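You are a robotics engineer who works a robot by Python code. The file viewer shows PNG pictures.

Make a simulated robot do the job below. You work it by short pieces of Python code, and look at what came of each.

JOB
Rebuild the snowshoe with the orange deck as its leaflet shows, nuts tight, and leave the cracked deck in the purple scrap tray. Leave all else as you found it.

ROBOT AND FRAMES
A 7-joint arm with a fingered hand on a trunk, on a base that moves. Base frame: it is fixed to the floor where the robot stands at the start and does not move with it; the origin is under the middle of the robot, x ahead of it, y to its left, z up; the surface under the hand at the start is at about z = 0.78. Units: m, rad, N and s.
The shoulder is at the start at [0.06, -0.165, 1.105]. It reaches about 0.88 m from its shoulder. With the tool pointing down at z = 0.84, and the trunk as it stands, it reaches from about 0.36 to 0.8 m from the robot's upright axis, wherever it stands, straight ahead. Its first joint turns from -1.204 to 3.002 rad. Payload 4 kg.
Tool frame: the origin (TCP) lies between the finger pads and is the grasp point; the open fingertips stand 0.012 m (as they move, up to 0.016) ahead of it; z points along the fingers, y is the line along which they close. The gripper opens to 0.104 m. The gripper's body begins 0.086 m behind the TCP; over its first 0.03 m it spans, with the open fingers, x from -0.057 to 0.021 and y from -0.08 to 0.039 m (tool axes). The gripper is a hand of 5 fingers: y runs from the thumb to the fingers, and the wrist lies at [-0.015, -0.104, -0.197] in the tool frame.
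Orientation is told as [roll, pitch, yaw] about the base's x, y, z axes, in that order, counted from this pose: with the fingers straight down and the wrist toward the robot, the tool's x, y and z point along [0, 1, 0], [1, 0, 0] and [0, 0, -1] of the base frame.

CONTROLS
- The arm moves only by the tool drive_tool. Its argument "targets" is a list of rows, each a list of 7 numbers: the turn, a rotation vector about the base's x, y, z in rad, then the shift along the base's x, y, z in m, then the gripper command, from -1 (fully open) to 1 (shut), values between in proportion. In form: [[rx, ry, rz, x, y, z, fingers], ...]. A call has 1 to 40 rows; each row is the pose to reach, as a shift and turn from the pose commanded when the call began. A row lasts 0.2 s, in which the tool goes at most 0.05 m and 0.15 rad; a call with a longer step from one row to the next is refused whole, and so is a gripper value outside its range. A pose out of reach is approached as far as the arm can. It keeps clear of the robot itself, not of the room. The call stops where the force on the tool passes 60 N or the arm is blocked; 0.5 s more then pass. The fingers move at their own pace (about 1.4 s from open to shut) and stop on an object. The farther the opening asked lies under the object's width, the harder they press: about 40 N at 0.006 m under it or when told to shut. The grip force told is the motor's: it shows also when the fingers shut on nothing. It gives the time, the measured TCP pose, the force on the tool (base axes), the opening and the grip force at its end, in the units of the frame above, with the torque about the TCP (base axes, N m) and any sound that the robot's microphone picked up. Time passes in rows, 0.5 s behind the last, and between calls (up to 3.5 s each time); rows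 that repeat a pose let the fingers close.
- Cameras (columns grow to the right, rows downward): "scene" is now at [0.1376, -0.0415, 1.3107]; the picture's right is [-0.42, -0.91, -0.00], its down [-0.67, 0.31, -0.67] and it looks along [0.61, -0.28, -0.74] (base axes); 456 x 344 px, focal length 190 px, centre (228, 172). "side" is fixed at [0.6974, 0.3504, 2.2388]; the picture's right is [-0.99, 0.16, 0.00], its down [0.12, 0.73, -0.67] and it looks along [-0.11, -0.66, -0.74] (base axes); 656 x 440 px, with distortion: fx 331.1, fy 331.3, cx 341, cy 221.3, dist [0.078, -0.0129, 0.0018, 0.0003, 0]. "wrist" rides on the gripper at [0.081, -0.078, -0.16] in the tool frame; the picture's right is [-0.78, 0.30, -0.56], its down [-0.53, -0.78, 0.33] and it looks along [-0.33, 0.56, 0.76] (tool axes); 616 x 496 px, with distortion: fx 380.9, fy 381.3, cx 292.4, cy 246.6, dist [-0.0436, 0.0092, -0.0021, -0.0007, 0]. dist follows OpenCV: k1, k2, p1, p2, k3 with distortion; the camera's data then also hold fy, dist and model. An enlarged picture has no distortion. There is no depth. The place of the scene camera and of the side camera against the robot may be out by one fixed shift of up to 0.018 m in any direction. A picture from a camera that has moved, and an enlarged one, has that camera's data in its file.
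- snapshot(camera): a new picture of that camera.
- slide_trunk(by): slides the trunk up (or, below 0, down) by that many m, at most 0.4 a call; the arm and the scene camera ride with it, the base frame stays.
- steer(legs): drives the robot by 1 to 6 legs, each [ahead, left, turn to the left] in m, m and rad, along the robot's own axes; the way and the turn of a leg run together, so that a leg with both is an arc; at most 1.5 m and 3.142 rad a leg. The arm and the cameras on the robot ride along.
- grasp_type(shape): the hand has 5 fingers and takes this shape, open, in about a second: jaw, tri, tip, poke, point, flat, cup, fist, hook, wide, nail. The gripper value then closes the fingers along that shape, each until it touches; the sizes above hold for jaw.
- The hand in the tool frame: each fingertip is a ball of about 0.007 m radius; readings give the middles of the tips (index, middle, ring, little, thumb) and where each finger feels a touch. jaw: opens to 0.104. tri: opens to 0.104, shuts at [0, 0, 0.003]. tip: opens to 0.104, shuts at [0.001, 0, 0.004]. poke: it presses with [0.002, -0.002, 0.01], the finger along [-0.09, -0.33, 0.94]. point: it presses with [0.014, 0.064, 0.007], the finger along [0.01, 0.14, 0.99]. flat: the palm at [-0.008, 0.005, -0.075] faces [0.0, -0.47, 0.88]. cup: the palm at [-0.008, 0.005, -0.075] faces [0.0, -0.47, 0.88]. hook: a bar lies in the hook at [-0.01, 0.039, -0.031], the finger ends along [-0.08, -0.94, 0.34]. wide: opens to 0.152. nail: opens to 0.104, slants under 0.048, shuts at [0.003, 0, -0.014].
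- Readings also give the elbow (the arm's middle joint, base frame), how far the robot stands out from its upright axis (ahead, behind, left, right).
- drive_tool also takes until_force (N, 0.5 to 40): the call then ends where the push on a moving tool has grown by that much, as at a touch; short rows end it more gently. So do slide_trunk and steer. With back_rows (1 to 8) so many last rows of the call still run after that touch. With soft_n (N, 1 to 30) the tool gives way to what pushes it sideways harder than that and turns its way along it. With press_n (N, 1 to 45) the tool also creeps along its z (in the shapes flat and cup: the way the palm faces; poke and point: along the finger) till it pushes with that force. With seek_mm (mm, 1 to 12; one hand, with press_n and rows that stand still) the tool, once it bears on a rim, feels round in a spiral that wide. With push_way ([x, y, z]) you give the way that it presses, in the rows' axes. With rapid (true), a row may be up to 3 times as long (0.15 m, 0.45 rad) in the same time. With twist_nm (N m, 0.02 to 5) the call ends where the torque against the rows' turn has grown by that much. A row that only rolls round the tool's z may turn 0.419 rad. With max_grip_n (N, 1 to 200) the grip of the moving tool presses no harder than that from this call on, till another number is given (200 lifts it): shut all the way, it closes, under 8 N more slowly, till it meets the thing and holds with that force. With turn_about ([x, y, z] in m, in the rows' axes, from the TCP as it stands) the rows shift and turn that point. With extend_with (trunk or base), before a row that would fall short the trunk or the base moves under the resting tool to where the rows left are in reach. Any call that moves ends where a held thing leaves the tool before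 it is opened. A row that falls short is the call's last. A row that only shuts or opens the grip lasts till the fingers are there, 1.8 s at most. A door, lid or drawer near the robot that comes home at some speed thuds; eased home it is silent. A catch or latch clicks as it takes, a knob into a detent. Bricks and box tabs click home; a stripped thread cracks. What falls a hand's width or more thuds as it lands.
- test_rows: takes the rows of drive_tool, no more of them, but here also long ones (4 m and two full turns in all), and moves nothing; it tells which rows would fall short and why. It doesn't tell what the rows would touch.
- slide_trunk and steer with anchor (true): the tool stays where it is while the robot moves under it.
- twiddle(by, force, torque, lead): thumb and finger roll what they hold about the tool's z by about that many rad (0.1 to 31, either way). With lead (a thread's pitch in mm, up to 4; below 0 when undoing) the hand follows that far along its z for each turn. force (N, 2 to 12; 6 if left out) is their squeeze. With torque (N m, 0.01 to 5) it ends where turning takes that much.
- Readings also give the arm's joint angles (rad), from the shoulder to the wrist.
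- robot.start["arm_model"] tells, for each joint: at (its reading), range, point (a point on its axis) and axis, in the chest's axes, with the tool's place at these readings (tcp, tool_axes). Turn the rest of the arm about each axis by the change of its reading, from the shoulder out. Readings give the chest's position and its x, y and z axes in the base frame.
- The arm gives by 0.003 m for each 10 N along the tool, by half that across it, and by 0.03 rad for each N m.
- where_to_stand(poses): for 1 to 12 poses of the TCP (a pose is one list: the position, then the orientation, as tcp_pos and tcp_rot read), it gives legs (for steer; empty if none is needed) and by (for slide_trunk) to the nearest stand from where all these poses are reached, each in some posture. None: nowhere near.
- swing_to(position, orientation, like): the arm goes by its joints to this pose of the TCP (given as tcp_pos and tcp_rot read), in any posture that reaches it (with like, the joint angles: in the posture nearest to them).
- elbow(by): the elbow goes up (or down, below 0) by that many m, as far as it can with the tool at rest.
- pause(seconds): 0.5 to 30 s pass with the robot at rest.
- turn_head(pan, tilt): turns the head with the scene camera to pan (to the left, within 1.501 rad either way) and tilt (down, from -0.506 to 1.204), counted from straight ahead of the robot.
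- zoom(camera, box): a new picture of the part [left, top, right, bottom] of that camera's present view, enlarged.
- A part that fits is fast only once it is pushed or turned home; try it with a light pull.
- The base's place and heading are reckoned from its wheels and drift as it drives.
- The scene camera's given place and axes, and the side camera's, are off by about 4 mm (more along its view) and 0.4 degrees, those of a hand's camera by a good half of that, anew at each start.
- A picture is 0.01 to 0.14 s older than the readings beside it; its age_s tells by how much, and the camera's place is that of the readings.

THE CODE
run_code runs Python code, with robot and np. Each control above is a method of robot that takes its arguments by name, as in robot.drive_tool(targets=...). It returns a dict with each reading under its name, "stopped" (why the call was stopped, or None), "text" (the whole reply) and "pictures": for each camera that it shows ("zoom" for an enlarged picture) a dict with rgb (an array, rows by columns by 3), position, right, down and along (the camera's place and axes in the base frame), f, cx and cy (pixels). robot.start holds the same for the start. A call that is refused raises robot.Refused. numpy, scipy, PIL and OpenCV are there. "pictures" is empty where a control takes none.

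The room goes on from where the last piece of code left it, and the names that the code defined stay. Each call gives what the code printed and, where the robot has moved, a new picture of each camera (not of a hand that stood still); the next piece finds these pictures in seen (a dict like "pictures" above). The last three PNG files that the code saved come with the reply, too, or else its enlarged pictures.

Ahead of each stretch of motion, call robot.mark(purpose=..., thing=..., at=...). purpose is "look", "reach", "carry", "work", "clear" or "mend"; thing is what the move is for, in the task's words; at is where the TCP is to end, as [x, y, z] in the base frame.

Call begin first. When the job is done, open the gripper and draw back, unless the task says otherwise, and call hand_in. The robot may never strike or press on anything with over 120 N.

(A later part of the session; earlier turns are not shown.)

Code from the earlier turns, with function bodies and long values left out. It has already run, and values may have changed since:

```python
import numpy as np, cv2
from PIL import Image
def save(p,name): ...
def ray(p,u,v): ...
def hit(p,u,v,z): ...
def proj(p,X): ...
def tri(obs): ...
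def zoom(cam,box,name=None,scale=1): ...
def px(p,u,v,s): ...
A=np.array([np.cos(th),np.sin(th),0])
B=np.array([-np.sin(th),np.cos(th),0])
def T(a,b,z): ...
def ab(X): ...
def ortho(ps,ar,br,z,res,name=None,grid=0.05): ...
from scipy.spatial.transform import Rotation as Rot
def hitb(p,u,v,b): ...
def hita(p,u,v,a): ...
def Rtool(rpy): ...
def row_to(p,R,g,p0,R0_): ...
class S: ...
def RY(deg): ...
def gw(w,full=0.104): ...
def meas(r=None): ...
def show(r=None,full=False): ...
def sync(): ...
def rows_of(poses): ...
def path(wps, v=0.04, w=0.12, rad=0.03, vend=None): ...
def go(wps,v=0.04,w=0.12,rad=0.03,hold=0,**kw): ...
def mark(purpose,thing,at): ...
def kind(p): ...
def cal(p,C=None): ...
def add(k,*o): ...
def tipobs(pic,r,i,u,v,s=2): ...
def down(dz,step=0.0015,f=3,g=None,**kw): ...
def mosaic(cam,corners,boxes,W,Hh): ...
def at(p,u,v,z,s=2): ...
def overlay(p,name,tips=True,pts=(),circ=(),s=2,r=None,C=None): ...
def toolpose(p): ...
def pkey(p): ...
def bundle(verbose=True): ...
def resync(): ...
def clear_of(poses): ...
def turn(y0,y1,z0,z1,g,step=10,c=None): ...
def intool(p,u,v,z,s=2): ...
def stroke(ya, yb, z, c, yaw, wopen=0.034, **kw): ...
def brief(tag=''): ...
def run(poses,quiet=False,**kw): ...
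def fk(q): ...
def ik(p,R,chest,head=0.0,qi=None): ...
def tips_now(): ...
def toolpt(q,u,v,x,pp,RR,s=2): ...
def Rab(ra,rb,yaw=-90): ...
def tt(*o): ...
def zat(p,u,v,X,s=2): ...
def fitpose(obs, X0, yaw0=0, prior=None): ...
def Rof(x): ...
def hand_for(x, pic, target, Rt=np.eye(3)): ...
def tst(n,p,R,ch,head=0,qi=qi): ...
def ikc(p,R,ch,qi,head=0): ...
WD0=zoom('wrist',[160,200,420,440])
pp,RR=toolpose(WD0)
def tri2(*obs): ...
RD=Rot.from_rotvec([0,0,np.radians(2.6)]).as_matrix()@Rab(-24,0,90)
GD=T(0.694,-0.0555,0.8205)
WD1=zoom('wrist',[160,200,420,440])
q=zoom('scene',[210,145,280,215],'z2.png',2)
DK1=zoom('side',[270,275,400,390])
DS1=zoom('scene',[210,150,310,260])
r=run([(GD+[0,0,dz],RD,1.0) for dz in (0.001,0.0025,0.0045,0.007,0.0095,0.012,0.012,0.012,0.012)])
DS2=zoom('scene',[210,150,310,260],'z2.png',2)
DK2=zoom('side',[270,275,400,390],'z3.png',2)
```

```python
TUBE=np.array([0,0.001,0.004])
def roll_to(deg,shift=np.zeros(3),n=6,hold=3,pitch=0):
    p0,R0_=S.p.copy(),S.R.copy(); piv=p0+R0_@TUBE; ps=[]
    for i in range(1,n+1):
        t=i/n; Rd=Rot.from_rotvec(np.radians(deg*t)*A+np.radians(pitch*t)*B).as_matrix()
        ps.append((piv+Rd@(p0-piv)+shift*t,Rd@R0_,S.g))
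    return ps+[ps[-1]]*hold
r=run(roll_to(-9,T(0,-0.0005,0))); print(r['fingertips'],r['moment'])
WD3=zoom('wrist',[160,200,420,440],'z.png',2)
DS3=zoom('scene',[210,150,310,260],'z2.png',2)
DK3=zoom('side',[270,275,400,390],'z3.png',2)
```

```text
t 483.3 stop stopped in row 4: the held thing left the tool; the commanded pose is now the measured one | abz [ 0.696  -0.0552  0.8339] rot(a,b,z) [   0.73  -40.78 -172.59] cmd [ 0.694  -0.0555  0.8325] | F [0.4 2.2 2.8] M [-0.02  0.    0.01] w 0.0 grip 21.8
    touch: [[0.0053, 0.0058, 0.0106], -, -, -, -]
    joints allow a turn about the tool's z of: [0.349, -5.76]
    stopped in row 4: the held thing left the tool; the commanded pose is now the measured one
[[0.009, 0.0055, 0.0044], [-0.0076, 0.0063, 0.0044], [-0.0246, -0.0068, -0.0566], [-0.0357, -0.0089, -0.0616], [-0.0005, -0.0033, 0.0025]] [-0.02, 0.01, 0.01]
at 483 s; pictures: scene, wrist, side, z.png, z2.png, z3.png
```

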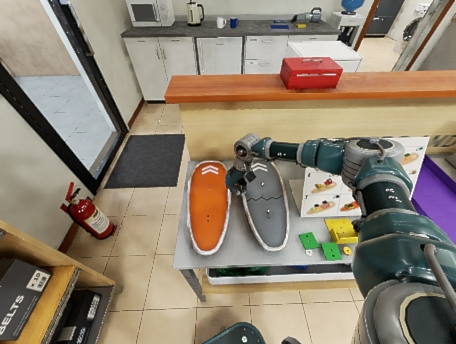

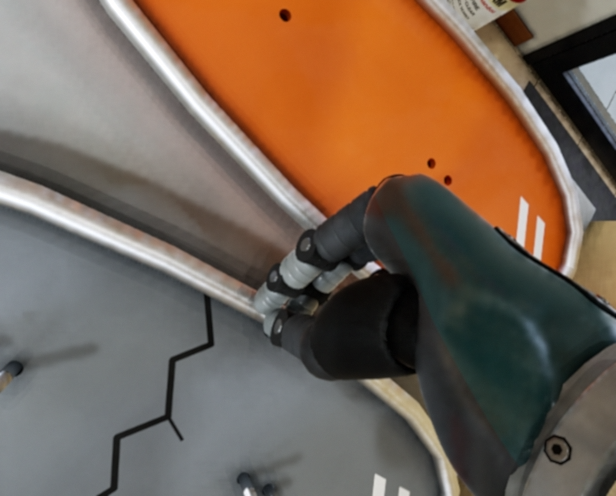

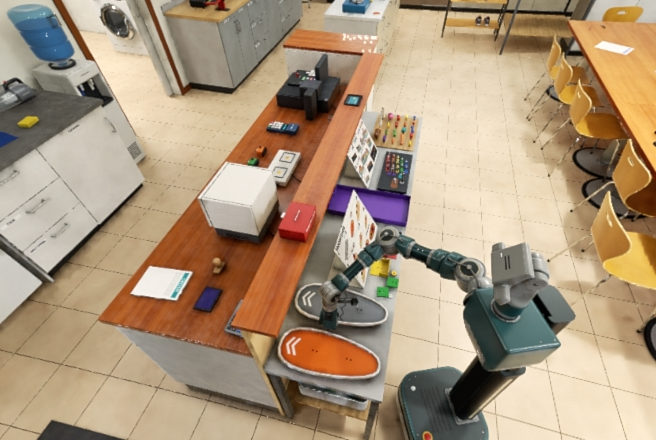

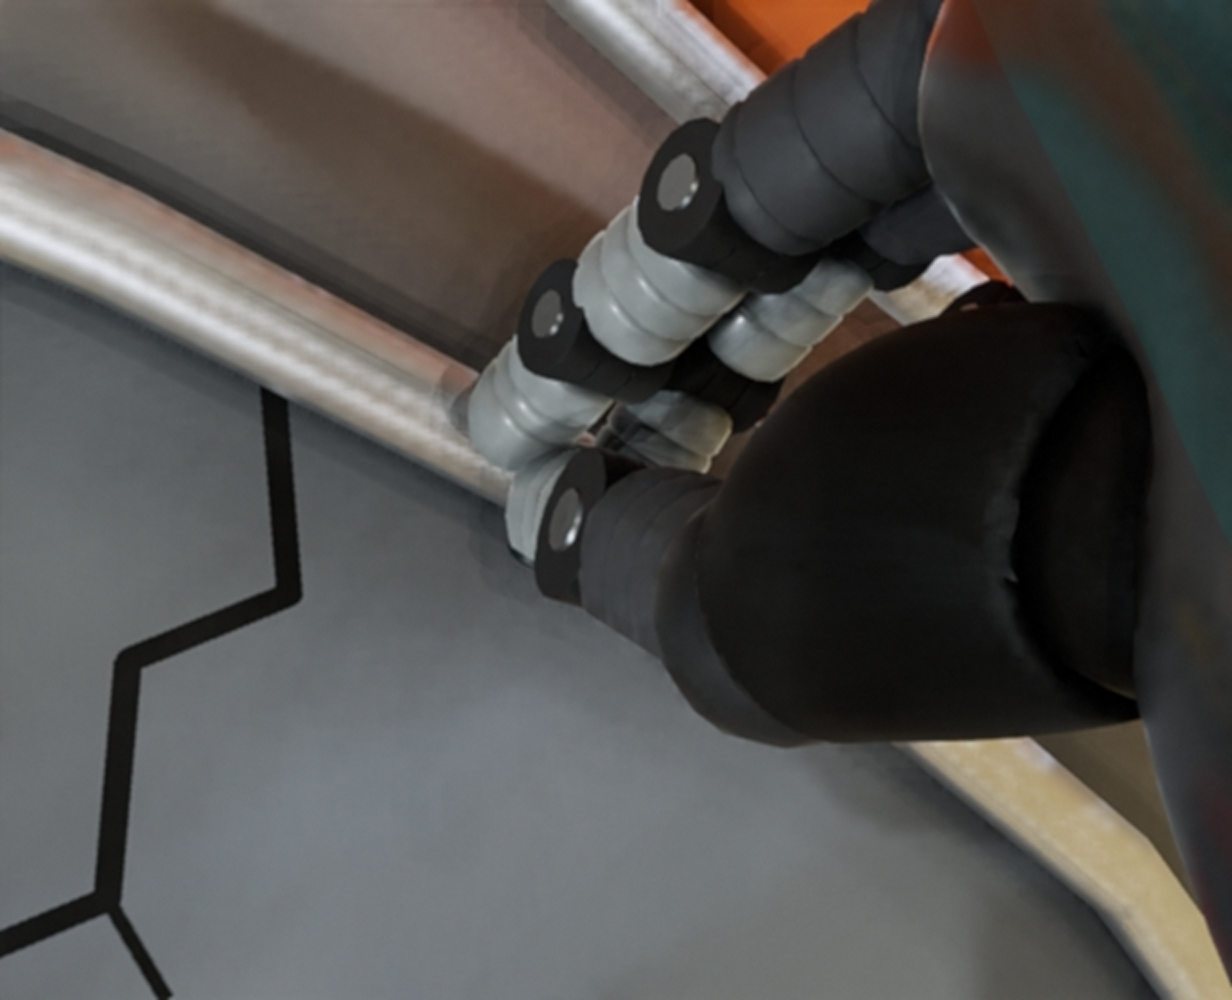

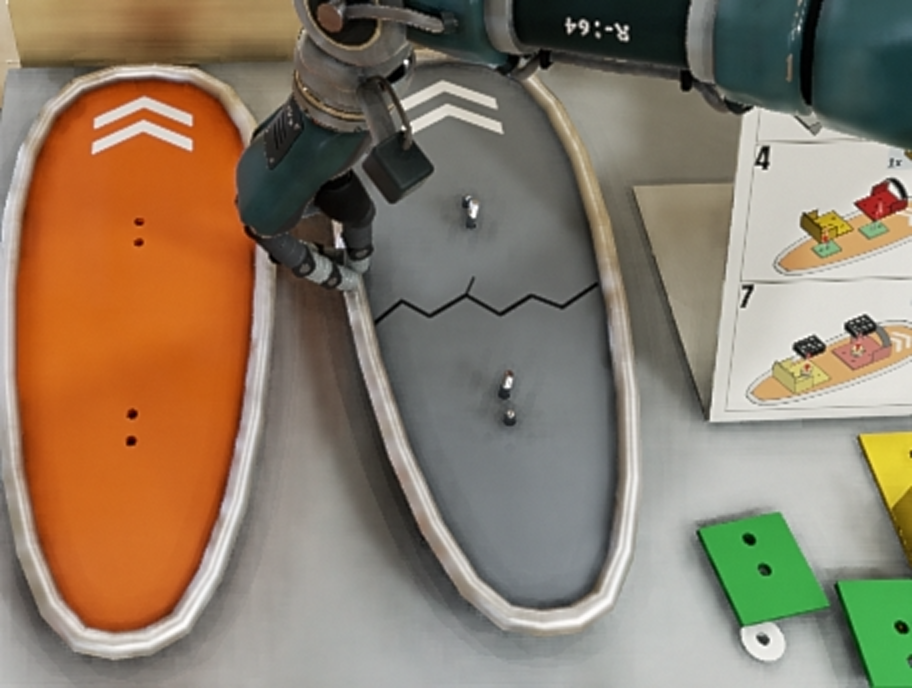

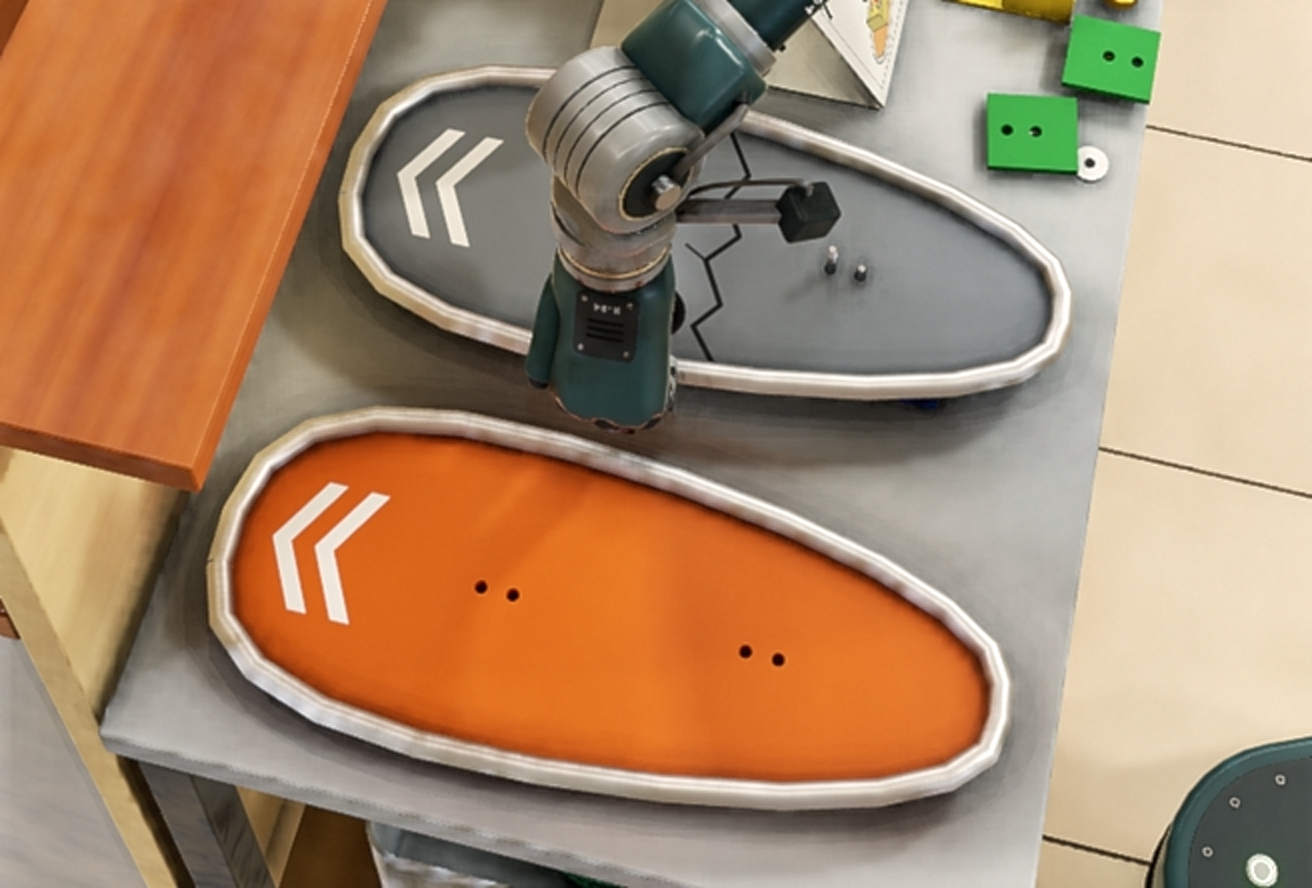

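```python
def track(p1,p2,pts,win=10):
    g1=cv2.cvtColor(p1['rgb'],cv2.COLOR_RGB2GRAY);g2=cv2.cvtColor(p2['rgb'],cv2.COLOR_RGB2GRAY)
    P1=np.float32(pts).reshape(-1,1,2)
    P2,s,e=cv2.calcOpticalFlowPyrLK(g1,g2,P1,None,winSize=(win,win),maxLevel=2)
    return P2.reshape(-1,2)
X0=[T(0.6805,-0.1285,0.8138),T(0.6785,-0.0848,0.8138),T(0.665,-0.1015,0.8138),T(0.6645,-0.146,0.8138),T(0.678,-0.169,0.8138),T(0.668,-0.187,0.8138),T(0.82,-0.177,0.8138),T(0.85,-0.14,0.8138)]
for name,(pa,pb) in dict(scene=(DS1,DS2),side=(DK1,DK2),scene_now=(DS1,DS3),side_now=(DK1,DK3)).items():
    u1=proj(cal(pa),np.array(X0)); u2=track(pa,pb,u1,13)
    print(name,[(round(float(ab(X)[1]),3),round(1000*float(zat(pb,u[0],u[1],X,1)-0.8138),1)) for X,u in zip(X0,u2)])
im=DK2['rgb'][170:230,400:520]; Image.fromarray(cv2.resize(np.uint8(255*(im/255.)**0.6),None,fx=8,fy=8,interpolation=cv2.INTER_CUBIC)).save('z.png')
print(at(DK2,870,400,0.7815),at(DK2,940,409,0.7815))
q=zoom('scene',[170,215,300,300],'z2.png',2)
```

```text
scene [(-0.129, 4.3), (-0.085, 7.9), (-0.102, 6.8), (-0.146, 2.9), (-0.169, 0.6), (-0.187, -0.4), (-0.177, 0.4), (-0.14, 2.9)]
side [(-0.129, 4.5), (-0.085, 9.3), (-0.102, 7.7), (-0.146, 3.2), (-0.169, 13.7), (-0.187, 13.7), (-0.177, 0.3), (-0.14, 3.1)]
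scene_now [(-0.129, 1.4), (-0.085, 0.8), (-0.102, 1.1), (-0.146, 1.7), (-0.169, 2.2), (-0.187, 2.3), (-0.177, 1.8), (-0.14, 1.3)]
side_now [(-0.129, 1.8), (-0.085, 2.0), (-0.102, 1.4), (-0.146, 2.0), (-0.169, -1.5), (-0.187, -2.1), (-0.177, 2.7), (-0.14, 2.3)]
[ 0.57133227 -0.08123125  0.7815    ] [ 0.53064299 -0.08520086  0.7815    ]
at 483 s; pictures: z.png, z2.png
```

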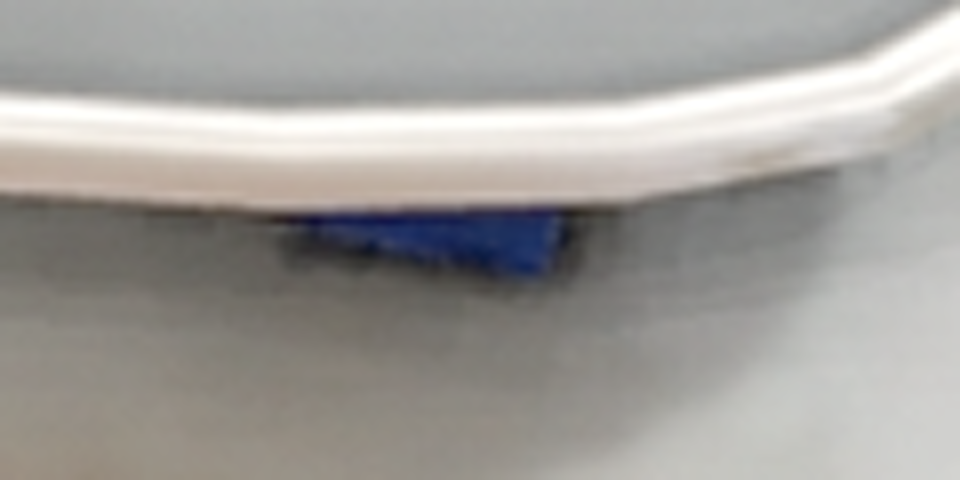

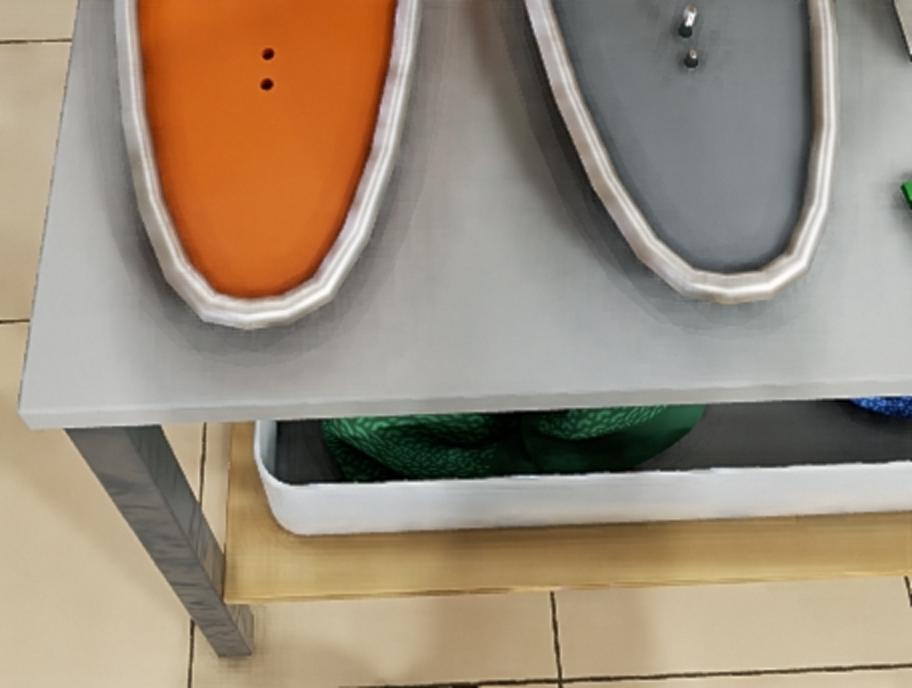

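```python
def RP(phi,dy=2.6): return Rot.from_rotvec([0,0,np.radians(dy)]).as_matrix()@Rab(-phi,0,90)
ch=np.array(S.r['chest position'])
for db in (0,0.1,0.2,0.3):
  for dzc in (0,):
    c=ch+T(0,db,dzc); print('db',db,'dz',dzc)
    qq=np.array([1.0,0.6,-1.2,1.3,-1.9,1.6,2.4])
    for n,p,phi in [('g35',T(0.694,-0.057,0.818),35),('g75',T(0.694,-0.072,0.84),75),('g95',T(0.694,-0.072,0.855),95),('o60',T(0.694,0.135,0.87),60),('o90',T(0.694,0.135,0.87),90)]:
        tst('   '+n,p,RP(phi),c,qi=qq)
sc=robot.snapshot(camera='scene')['pictures']['scene']
q=zoom('scene',[0,170,230,344],'z.png',2)
q2=zoom('side',[330,300,656,440],'z2.png',2)
```

```text
db 0 dz 0
   g35 margin 0.60 [ 0.87  0.78 -1.08  1.34 -2.01  1.4   2.4 ] elbow [ 0.492 -0.26   1.094] wrist [ 0.708 -0.029  1.039]
   g75 margin 0.36 [ 1.24  0.46 -1.84  1.06 -1.98  1.65  2.64] elbow [ 0.543 -0.14   1.146] wrist [0.702 0.092 0.991]
   g95 margin 0.29 [ 1.29  0.19 -2.27  0.75 -1.76  1.72  2.62] elbow [ 0.533 -0.05   1.144] wrist [0.7   0.134 0.941]
   o60 margin 0.40 [ 1.28  0.   -1.65  0.54 -1.89  1.61  2.52] elbow [0.512 0.015 1.152] wrist [0.704 0.254 1.059]
   o90 margin -9.00 [ 1.18 -0.31 -1.96  0.12 -1.92  1.78  2.47] elbow [0.442 0.094 1.122] wrist [0.7   0.332 0.974]
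db 0.1 dz 0
   g35 margin 0.73 [ 0.88  1.01 -1.19  1.39 -1.85  1.28  2.27] elbow [ 0.471 -0.225  1.131] wrist [ 0.708 -0.029  1.039]
   g75 margin 0.40 [ 1.22  0.72 -1.81  1.24 -2.06  1.61  2.6 ] elbow [ 0.531 -0.126  1.154] wrist [0.702 0.092 0.991]
   g95 margin 0.33 [ 1.31  0.47 -2.22  1.03 -1.91  1.68  2.68] elbow [ 0.548 -0.044  1.161] wrist [0.7   0.134 0.941]
   o60 margin 0.37 [ 1.26  0.38 -1.61  1.04 -1.94  1.64  2.64] elbow [ 0.544 -0.009  1.151] wrist [0.704 0.254 1.059]
   o90 margin -5732433020659.24 [ 1.19 -0.21 -2.88  0.12 -1.08  1.7   2.33] elbow [0.467 0.157 1.109] wrist [0.7   0.332 0.974]
db 0.2 dz 0
   g35 margin 0.93 [ 1.11  1.19 -1.59  1.35 -1.61  1.08  2.08] elbow [ 0.457 -0.164  1.187] wrist [ 0.708 -0.029  1.039]
   g75 margin 0.50 [ 1.2   0.93 -1.81  1.31 -2.12  1.51  2.5 ] elbow [ 0.506 -0.092  1.167] wrist [0.702 0.092 0.991]
   g95 margin 0.37 [ 1.28  0.72 -2.14  1.16 -2.08  1.63  2.63] elbow [ 0.535 -0.026  1.166] wrist [0.7   0.134 0.941]
   o60 margin 0.39 [ 1.23  0.65 -1.6   1.29 -1.98  1.62  2.61] elbow [ 0.538 -0.003  1.156] wrist [0.704 0.254 1.059]
   o90 margin 0.32 [ 1.37  0.25 -2.25  0.89 -1.72  1.69  2.66] elbow [0.545 0.133 1.171] wrist [0.7   0.332 0.974]
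db 0.3 dz 0
   g35 margin 0.96 [ 1.08  1.29 -1.6   1.19 -1.46  1.04  1.79] elbow [ 0.435 -0.087  1.197] wrist [ 0.708 -0.029  1.039]
   g75 margin 0.63 [ 1.17  1.1  -1.82  1.28 -2.14  1.37  2.37] elbow [ 0.477 -0.04   1.18 ] wrist [0.702 0.092 0.991]
   g95 margin 0.47 [ 1.23  0.91 -2.08  1.17 -2.22  1.54  2.53] elbow [0.509 0.011 1.168] wrist [0.7   0.134 0.941]
   o60 margin 0.47 [ 1.24  0.89 -1.64  1.42 -1.97  1.54  2.53] elbow [0.516 0.021 1.175] wrist [0.704 0.254 1.059]
   o90 margin 0.32 [ 1.36  0.54 -2.15  1.14 -1.92  1.68  2.68] elbow [0.55  0.135 1.178] wrist [0.7   0.332 0.974]
at 483 s; pictures: z.png, z2.png
```

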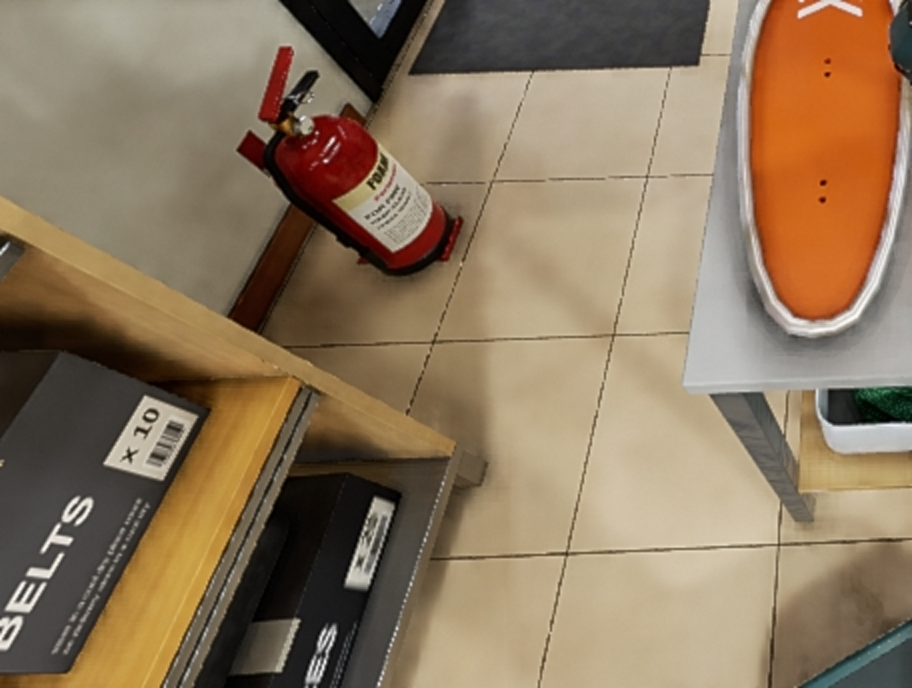

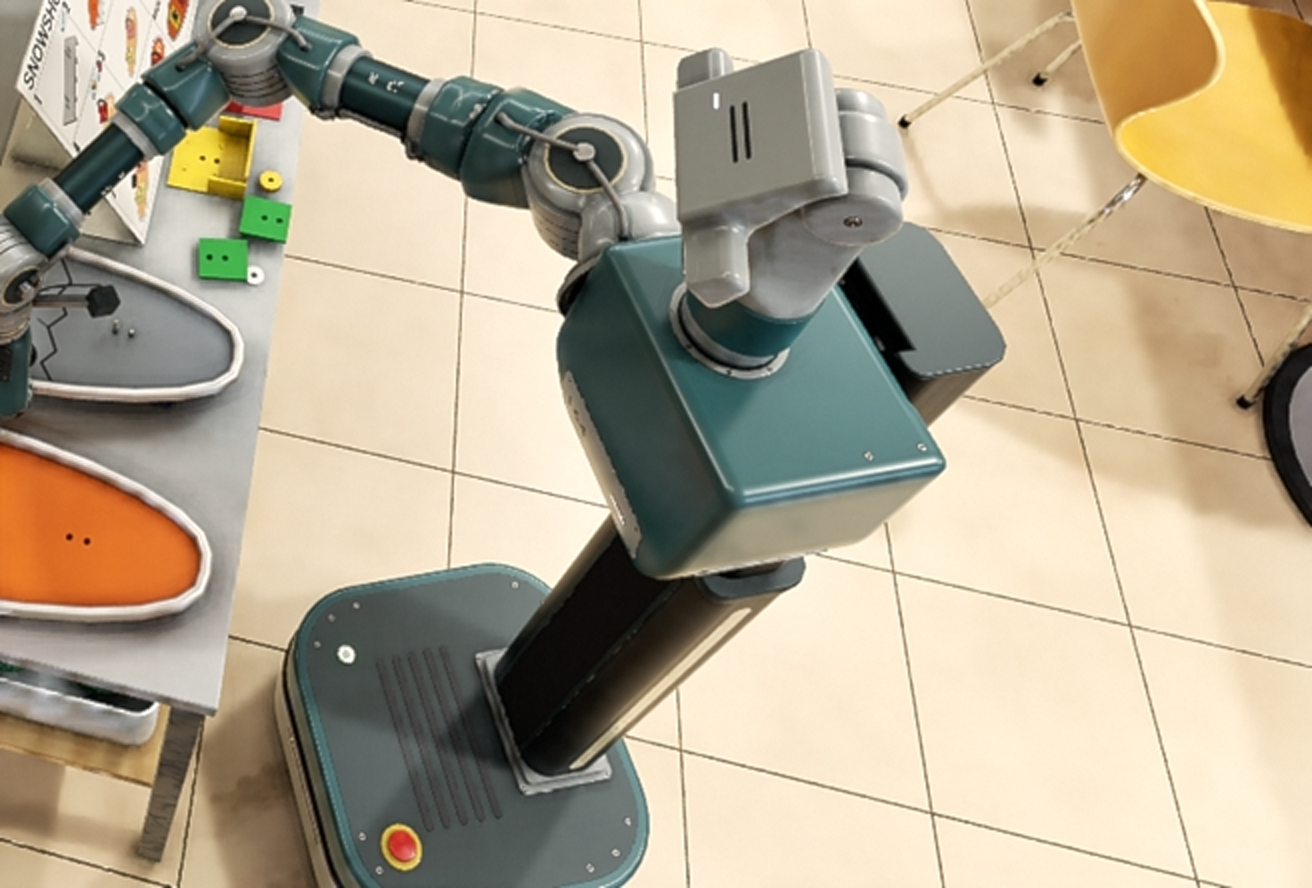

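```python
print('shelf foot',at(q,486,485,0.0), 'table leg',at(q,812,520,0.0))
Qs=zoom('scene',[222,160,268,206],'z2.png',2); Ww=zoom('wrist',[200,150,440,400],'z.png',2)
im=cv2.resize(Qs['rgb'],None,fx=2,fy=2,interpolation=cv2.INTER_CUBIC); Image.fromarray(np.uint8(255*(im/255.)**0.7)).save('z2.png')
print(Qs['rgb'].shape,Ww['rgb'].shape)
```

```text
shelf foot [0.5201423  0.70904297 0.        ] table leg [0.45164671 0.16501062 0.        ]
(344, 456, 3) (500, 616, 3)
at 483 s; pictures: z.png, z2.png
```

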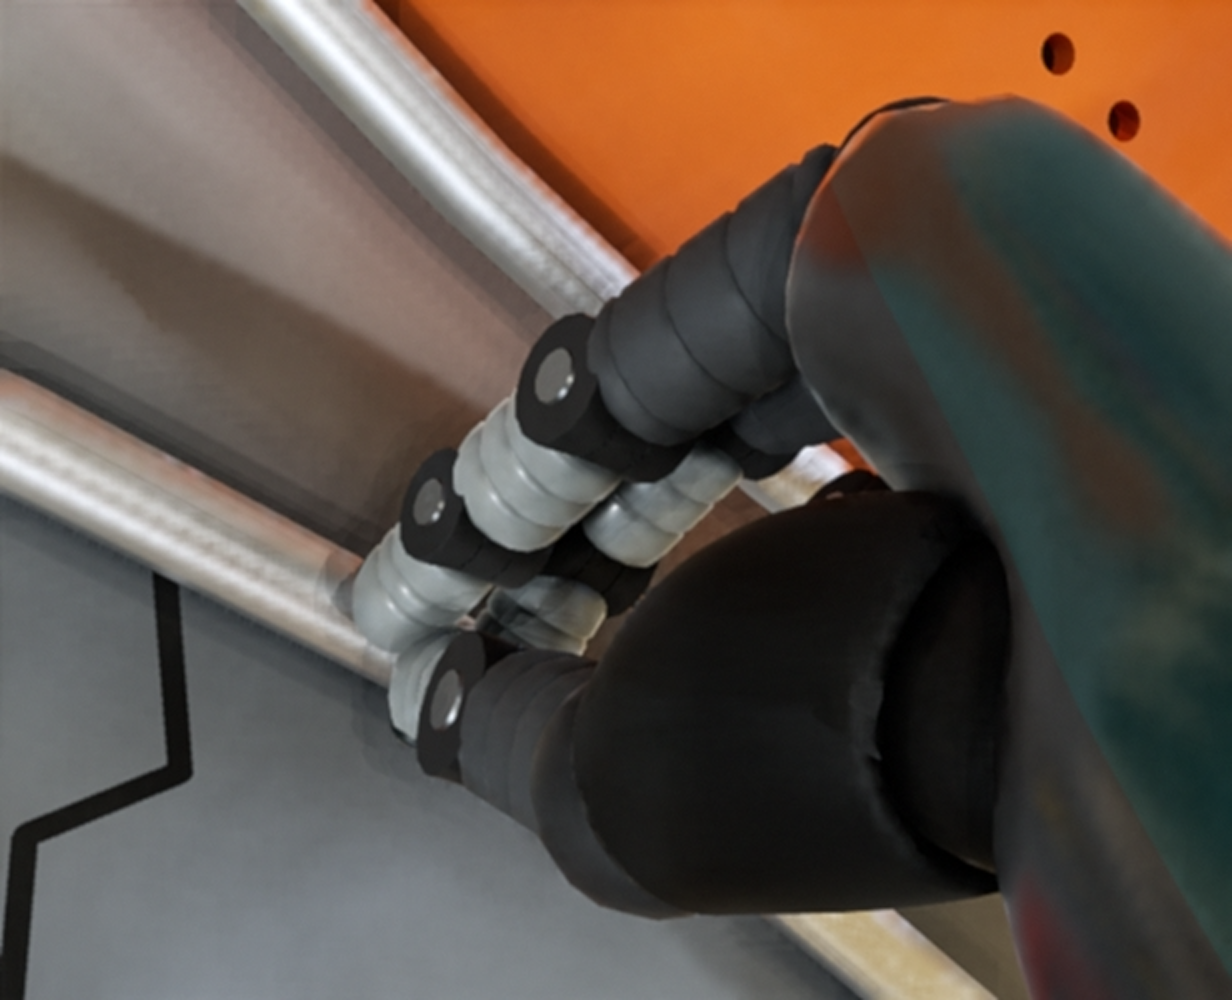

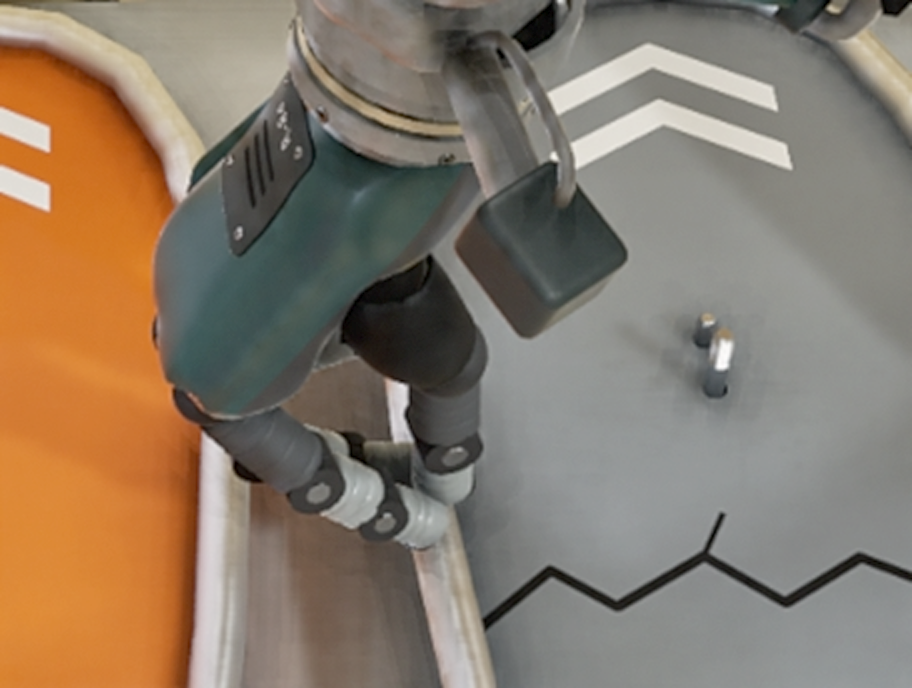

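```python
pp,RR=toolpose(Ww)
tp=np.array(S.r['fingertips'])
cs=cal(Qs); 
print('proj tip idx scene',(proj(cs,pp+RR@tp[0])+.5)*2-.5,'thumb',(proj(cs,pp+RR@tp[4])+.5)*2-.5,' wrist',(proj(cal(Ww),pp+RR@tp[0])+.5)*2-.5)
d=np.array([422,522])-((proj(cs,pp+RR@tp[0])+.5)*2-.5)[0]; print(d)
for n,a,b in [('PIP',(318,492),(554,376)),('DIP',(386,522),(429,501)),('thumbIP',(454,456),(448,700))]:
    X=tri2((Qs,a[0]-d[0],a[1]-d[1]),(Ww,*b)); print(n,np.round(RR.T@(X-pp),4))
def onx(pic,u,v,x0,off=(0,0)):
    p,u,v=px(pic,u-off[0],v-off[1],2); o,dr=ray(cal(p),u,v); o=RR.T@(o-pp); dr=RR.T@dr; return np.round(o+dr*(x0-o[0])/dr[0],4)
print('mid PIP outer',onx(Qs,234,465,-0.004,d),onx(Qs,245,480,-0.004,d),'mid DIP',onx(Qs,352,445,-0.002,d))
print('idx PIP outer',onx(Qs,290,503,0.016,d),'idx MCP outer',onx(Qs,175,405,0.016,d),'mid MCP',onx(Qs,153,330,-0.005,d))
```

```text
proj tip idx scene [[417.62674311 522.03588859]] thumb [[439.80153894 479.06983037]]  wrist [[410.03101402 601.63893651]]
[ 4.37325689 -0.03588859]
PIP [ 0.0201  0.0178 -0.0372]
DIP [ 0.0195  0.0087 -0.0149]
thumbIP [ 0.0113 -0.0146 -0.0207]
mid PIP outer [-0.004   0.0435 -0.0302] [-0.004   0.044  -0.0226] mid DIP [-0.002   0.0121 -0.0232]
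idx PIP outer [ 0.016   0.0281 -0.0323] idx MCP outer [ 0.016   0.0344 -0.0854] mid MCP [-0.005   0.036  -0.0909]
at 483 s; pictures: none, as the robot has not moved
```

```python
def hand2d(w):
    t=np.clip((w-0.006)/0.02,-0.3,2.5); L=lambda a,b:np.array(a)+(np.array(b)-np.array(a))*t
    mid=[(L((.010,.004),(.020,.0035)),.007),(L((.020,-.011),(.030,-.011)),.008),(L((.032,-.035),(.039,-.037)),.009),(np.array((.030,-.085)),.010),(np.array((.02,-.116)),.018)]
    idx=[(L((.010,.004),(.020,.0035)),.007),(L((.015,-.014),(.026,-.012)),.008),(L((.022,-.037),(.031,-.037)),.009),(np.array((.025,-.085)),.010)]
    th_=[(L((-.010,.003),(-.0208,.0032)),.008),(L((-.019,-.020),(-.028,-.018)),.009),(L((-.030,-.045),(-.036,-.045)),.012)]
    return dict(mid=mid,idx=idx,thumb=th_)
def ax2(phi): f=np.radians(phi); return np.array([np.cos(f),-np.sin(f)]),np.array([-np.sin(f),-np.cos(f)])  # y,z in (b,z)
def dense(ch):
    o=[]
    for (a,ra),(b,rb) in zip(ch[:-1],ch[1:]):
        o+=[(a+(b-a)*t,ra+(rb-ra)*t) for t in np.linspace(0,1,12)]
    return o
def seg(p,a,b):
    t=np.clip((p-a)@(b-a)/((b-a)@(b-a)),0,1); return np.linalg.norm(p-a-t*(b-a))
def deck2d(tube,sl):
    s=np.radians(sl); e=np.array([-np.cos(s),-np.sin(s)]); n=np.array([-np.sin(s),np.cos(s)])
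    return e,n
def sect(tcp,phi,w,tube,sl,others=(),img=None,tag='',org=(0.12,0.92),k=4000):
    y,z=ax2(phi); H=hand2d(w); e,n=deck2d(tube,sl); res={}
    P=lambda X:(int((org[0]-X[0])*k),int((org[1]-X[1])*k))
    for nm,chn in H.items():
        pts=[(tcp+c[0]*y+c[1]*z,r) for c,r in dense(chn)]
        res[nm+'-tube']=min(np.linalg.norm(p-tube)-r-0.007 for p,r in pts)
        res[nm+'-plate']=min(seg(p,tube-0.004*n,tube-0.004*n+0.17*e)-r-0.002 for p,r in pts)
        if nm=='mid':
            res['table']=min(p[1]-r-0.7815 for p,r in pts)
            for on,a,b,ro in others: res[on]=min(seg(p,np.array(a),np.array(b)+1e-9)-r-ro for p,r in pts)
        if img is not None:
            for p,r in pts: cv2.circle(img,P(p),int(r*k),dict(mid=(0,150,0),idx=(0,0,255),thumb=(255,0,0))[nm],1)
    if img is not None:
        cv2.circle(img,P(tube),int(0.007*k),(0,0,0),2); cv2.line(img,P(tube-0.004*n),P(tube-0.004*n+0.17*e),(90,90,90),int(0.004*k))
        for on,a,b,ro in others: cv2.line(img,P(a),P(b),(255,140,0),int(2*ro*k))
        cv2.line(img,P((1,0.7815)),P((-2,0.7815)),(0,0,0),2); cv2.putText(img,tag,(5,20),0,0.6,(0,0,0),2)
    return {a:round(1000*b,1) for a,b in res.items()}
OR=[('orim',(-0.001,0.8083),(-0.001,0.8083),0.007),('oplate',(0,0.8043),(0.17,0.8043),0.002)]
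def grey_tube(sl):
    s=np.radians(sl); zc=0.8098+0.039*np.tan(s)   # underside at the studs
    return np.array([-0.1402+0.0854*np.cos(s)-0.004*np.sin(s), zc+0.002/np.cos(s)+0.0854*np.sin(s)+0.004*np.cos(s)])
def by_tip(tube,sl,s_,d_,phi,w):
    e,n=deck2d(tube,sl); tip=tube+s_*e-d_*n; y,z=ax2(phi); c=hand2d(w)['mid'][0][0]
    return tip-c[0]*y-c[1]*z
SEQ=[(0,-0.017,0.002,30,0.028),(0,-0.011,0.0115,34,0.028),(0.5,-0.004,0.0135,36,0.028),(5,0.002,0.014,48,0.028),(9.5,0.009,0.0135,60,0.028),(13,0.016,0.013,68,0.026),(14,0.022,0.013,72,0.024),(14,0.022,0.011,72,0.006)]
ims=[]
for sl,s_,d_,phi,w in SEQ:
    tb=grey_tube(sl); tcp=by_tip(tb,sl,s_,d_,phi,w); im=np.full((300,460,3),255,np.uint8)
    print(sl,phi,np.round(tcp,4),np.round(tb,4),sect(tcp,phi,w,tb,sl,OR,im,str((sl,phi,w)),org=(0.07,0.92),k=2000)); ims.append(im)
Image.fromarray(np.vstack([np.hstack(ims[:2]),np.hstack(ims[2:4]),np.hstack(ims[4:6]),np.hstack(ims[6:8])])).save('z.png')
```

```text
0 30 [-0.0543  0.8273] [-0.0548  0.8158] {'mid-tube': np.float64(3.1), 'mid-plate': np.float64(8.1), 'table': np.float64(25.3), 'orim': np.float64(8.4), 'oplate': np.float64(17.1), 'idx-tube': np.float64(3.1), 'idx-plate': np.float64(8.1), 'thumb-tube': np.float64(13.0), 'thumb-plate': np.float64(13.6)}
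0 34 [-0.0593  0.8189] [-0.0548  0.8158] {'mid-tube': np.float64(1.9), 'mid-plate': np.float64(4.3), 'table': np.float64(15.8), 'orim': np.float64(2.3), 'oplate': np.float64(11.2), 'idx-tube': np.float64(1.9), 'idx-plate': np.float64(4.3), 'thumb-tube': np.float64(12.5), 'thumb-plate': np.float64(6.7)}
0.5 36 [-0.0657  0.8186] [-0.0548  0.8169] {'mid-tube': np.float64(0.0), 'mid-plate': np.float64(1.3), 'table': np.float64(14.9), 'orim': np.float64(4.1), 'oplate': np.float64(13.0), 'idx-tube': np.float64(-0.7), 'idx-plate': np.float64(1.1), 'thumb-tube': np.float64(17.7), 'thumb-plate': np.float64(6.2)}
5 48 [-0.0677  0.8304] [-0.0555  0.8266] {'mid-tube': np.float64(-0.3), 'mid-plate': np.float64(0.8), 'table': np.float64(24.0), 'orim': np.float64(5.5), 'oplate': np.float64(14.4), 'idx-tube': np.float64(-1.4), 'idx-plate': np.float64(-0.1), 'thumb-tube': np.float64(19.3), 'thumb-plate': np.float64(14.4)}
9.5 60 [-0.0708  0.8415] [-0.0566  0.8364] {'mid-tube': np.float64(1.0), 'mid-plate': np.float64(0.5), 'table': np.float64(30.7), 'orim': np.float64(8.8), 'oplate': np.float64(17.5), 'idx-tube': np.float64(-0.8), 'idx-plate': np.float64(0.2), 'thumb-tube': np.float64(20.7), 'thumb-plate': np.float64(20.7)}
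13 68 [-0.0748  0.8476] [-0.0579  0.844 ] {'mid-tube': np.float64(4.1), 'mid-plate': np.float64(0.0), 'table': np.float64(34.4), 'orim': np.float64(11.5), 'oplate': np.float64(20.5), 'idx-tube': np.float64(1.3), 'idx-plate': np.float64(0.0), 'thumb-tube': np.float64(19.1), 'thumb-plate': np.float64(21.3)}
14 72 [-0.079   0.8474] [-0.0583  0.8461] {'mid-tube': np.float64(7.6), 'mid-plate': np.float64(0.0), 'table': np.float64(31.8), 'orim': np.float64(10.5), 'oplate': np.float64(19.5), 'idx-tube': np.float64(3.3), 'idx-plate': np.float64(0.0), 'thumb-tube': np.float64(17.6), 'thumb-plate': np.float64(19.7)}
14 72 [-0.0763  0.8409] [-0.0583  0.8461] {'mid-tube': np.float64(5.7), 'mid-plate': np.float64(-2.0), 'table': np.float64(30.8), 'orim': np.float64(6.8), 'oplate': np.float64(15.9), 'idx-tube': np.float64(0.2), 'idx-plate': np.float64(-2.0), 'thumb-tube': np.float64(2.1), 'thumb-plate': np.float64(3.0)}
at 483 s; pictures: z.png
```

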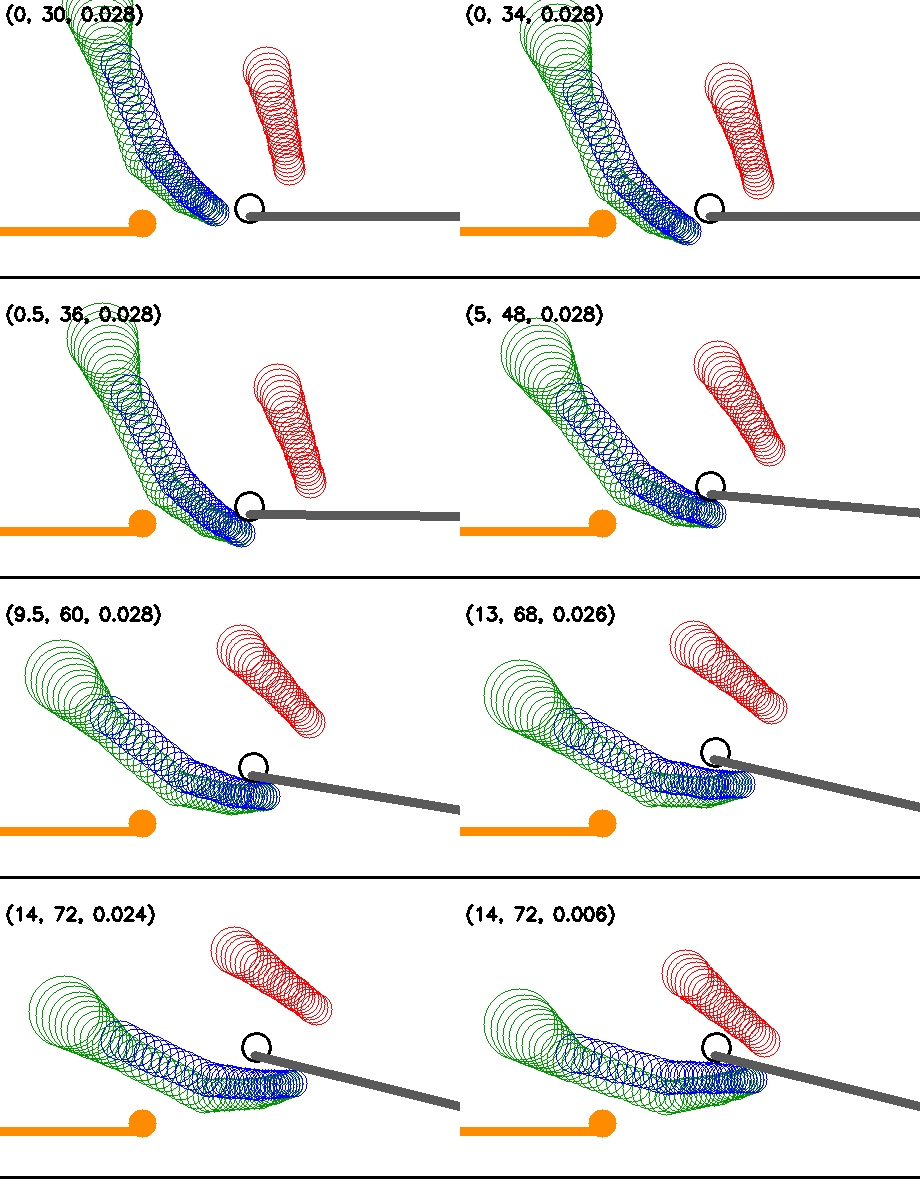

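```python
pm,Rm_=meas(); print(ab(pm),ab(pp),ab(S.p), np.degrees(Rot.from_matrix(Rm_@S.R.T).as_rotvec()))
S.p=(pm+pp+S.p+[0,0,0.001])/3; S.R=Rot.from_matrix(np.array([Rm_,RR])).mean().as_matrix()
SEQ=[(0,-0.017,0.002,30,0.028),(0,-0.011,0.0115,33,0.028),(0.5,-0.004,0.0135,36,0.028),(4.5,0.002,0.014,48,0.028),(8.5,0.009,0.0135,59,0.026),(11,0.016,0.013,67,0.022),(12,0.022,0.013,71,0.018)]
AG=0.694
def wp(sl,s_,d_,phi,w,sp=0.004):
    t=by_tip(grey_tube(sl),sl,s_,d_,phi,w); return (T(AG,t[0],t[1]+0.0008),RP(phi),gw(w),sp)
for s in SEQ: 
    tb=grey_tube(s[0]); print(s,sect(by_tip(tb,*s),s[3],s[4],tb,s[0],OR)['orim'])
mark('mend','cracked grey deck',wp(*SEQ[-1])[0])
run([(S.p+[0,0,0.001],S.R,gw(0.028))]*2,quiet=True)
ps=path([wp(*s) for s in SEQ],w=0.06,rad=0.004); print(len(ps))
t=robot.test_rows(targets=rows_of(ps)); print(t['text'])
if 'every row' in t['text']:
    r=run(ps+[ps[-1]]*2,until_force=6); print(r['fingertips'],r['joint angles'])
    WD4=zoom('wrist',[160,200,420,440],'z.png',2)
    DS4=zoom('scene',[210,150,310,260],'z2.png',2)
    DK4=zoom('side',[270,275,400,390],'z3.png',2)
```

```text
[ 0.69600863 -0.05518045  0.8339    ] [ 0.69462809 -0.05374915  0.83366432] [ 0.694      -0.05546176  0.83246398] [-0.0226085   0.04878613  0.09847392]
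(0, -0.017, 0.002, 30, 0.028) 8.4
(0, -0.011, 0.0115, 33, 0.028) 3.0
(0.5, -0.004, 0.0135, 36, 0.028) 4.1
(4.5, 0.002, 0.014, 48, 0.028) 4.7
(8.5, 0.009, 0.0135, 59, 0.026) 7.6
(11, 0.016, 0.013, 67, 0.022) 8.0
(12, 0.022, 0.013, 71, 0.018) 6.3
17
every row is in reach
fingertips at the last pose, as now bent (base frame): [[0.602, -0.334, 0.818], [0.618, -0.341, 0.819], [0.65, -0.302, 0.864], [0.663, -0.3, 0.867], [0.606, -0.35, 0.86]]
t 488.5 stop None | abz [ 0.6946 -0.0791  0.8397] rot(a,b,z) [   2.44 -103.19 -144.85] cmd [ 0.694  -0.078   0.8416] | F [ 0.7  0.4 -1.6] M [ 0.02 -0.02  0.03] w 0.0168 grip 0.1
    mean force: [0.41, 0.56, -0.98]
    touch: [[0.0094, 0.0103, 0.0027], [-0.0089, 0.0096, 0.0022], -, -, -]
    joints allow a turn about the tool's z of: [0.349, -0.698]
[[0.0086, 0.0163, 0.0035], [-0.0086, 0.0163, 0.0038], [-0.0246, -0.0071, -0.0551], [-0.0357, -0.0089, -0.0616], [-0.0004, -0.0174, 0.0034]] [1.276, 0.532, -1.852, 1.145, -1.941, 1.597, 2.662]
at 489 s; pictures: scene, wrist, side, z.png, z2.png, z3.png
```

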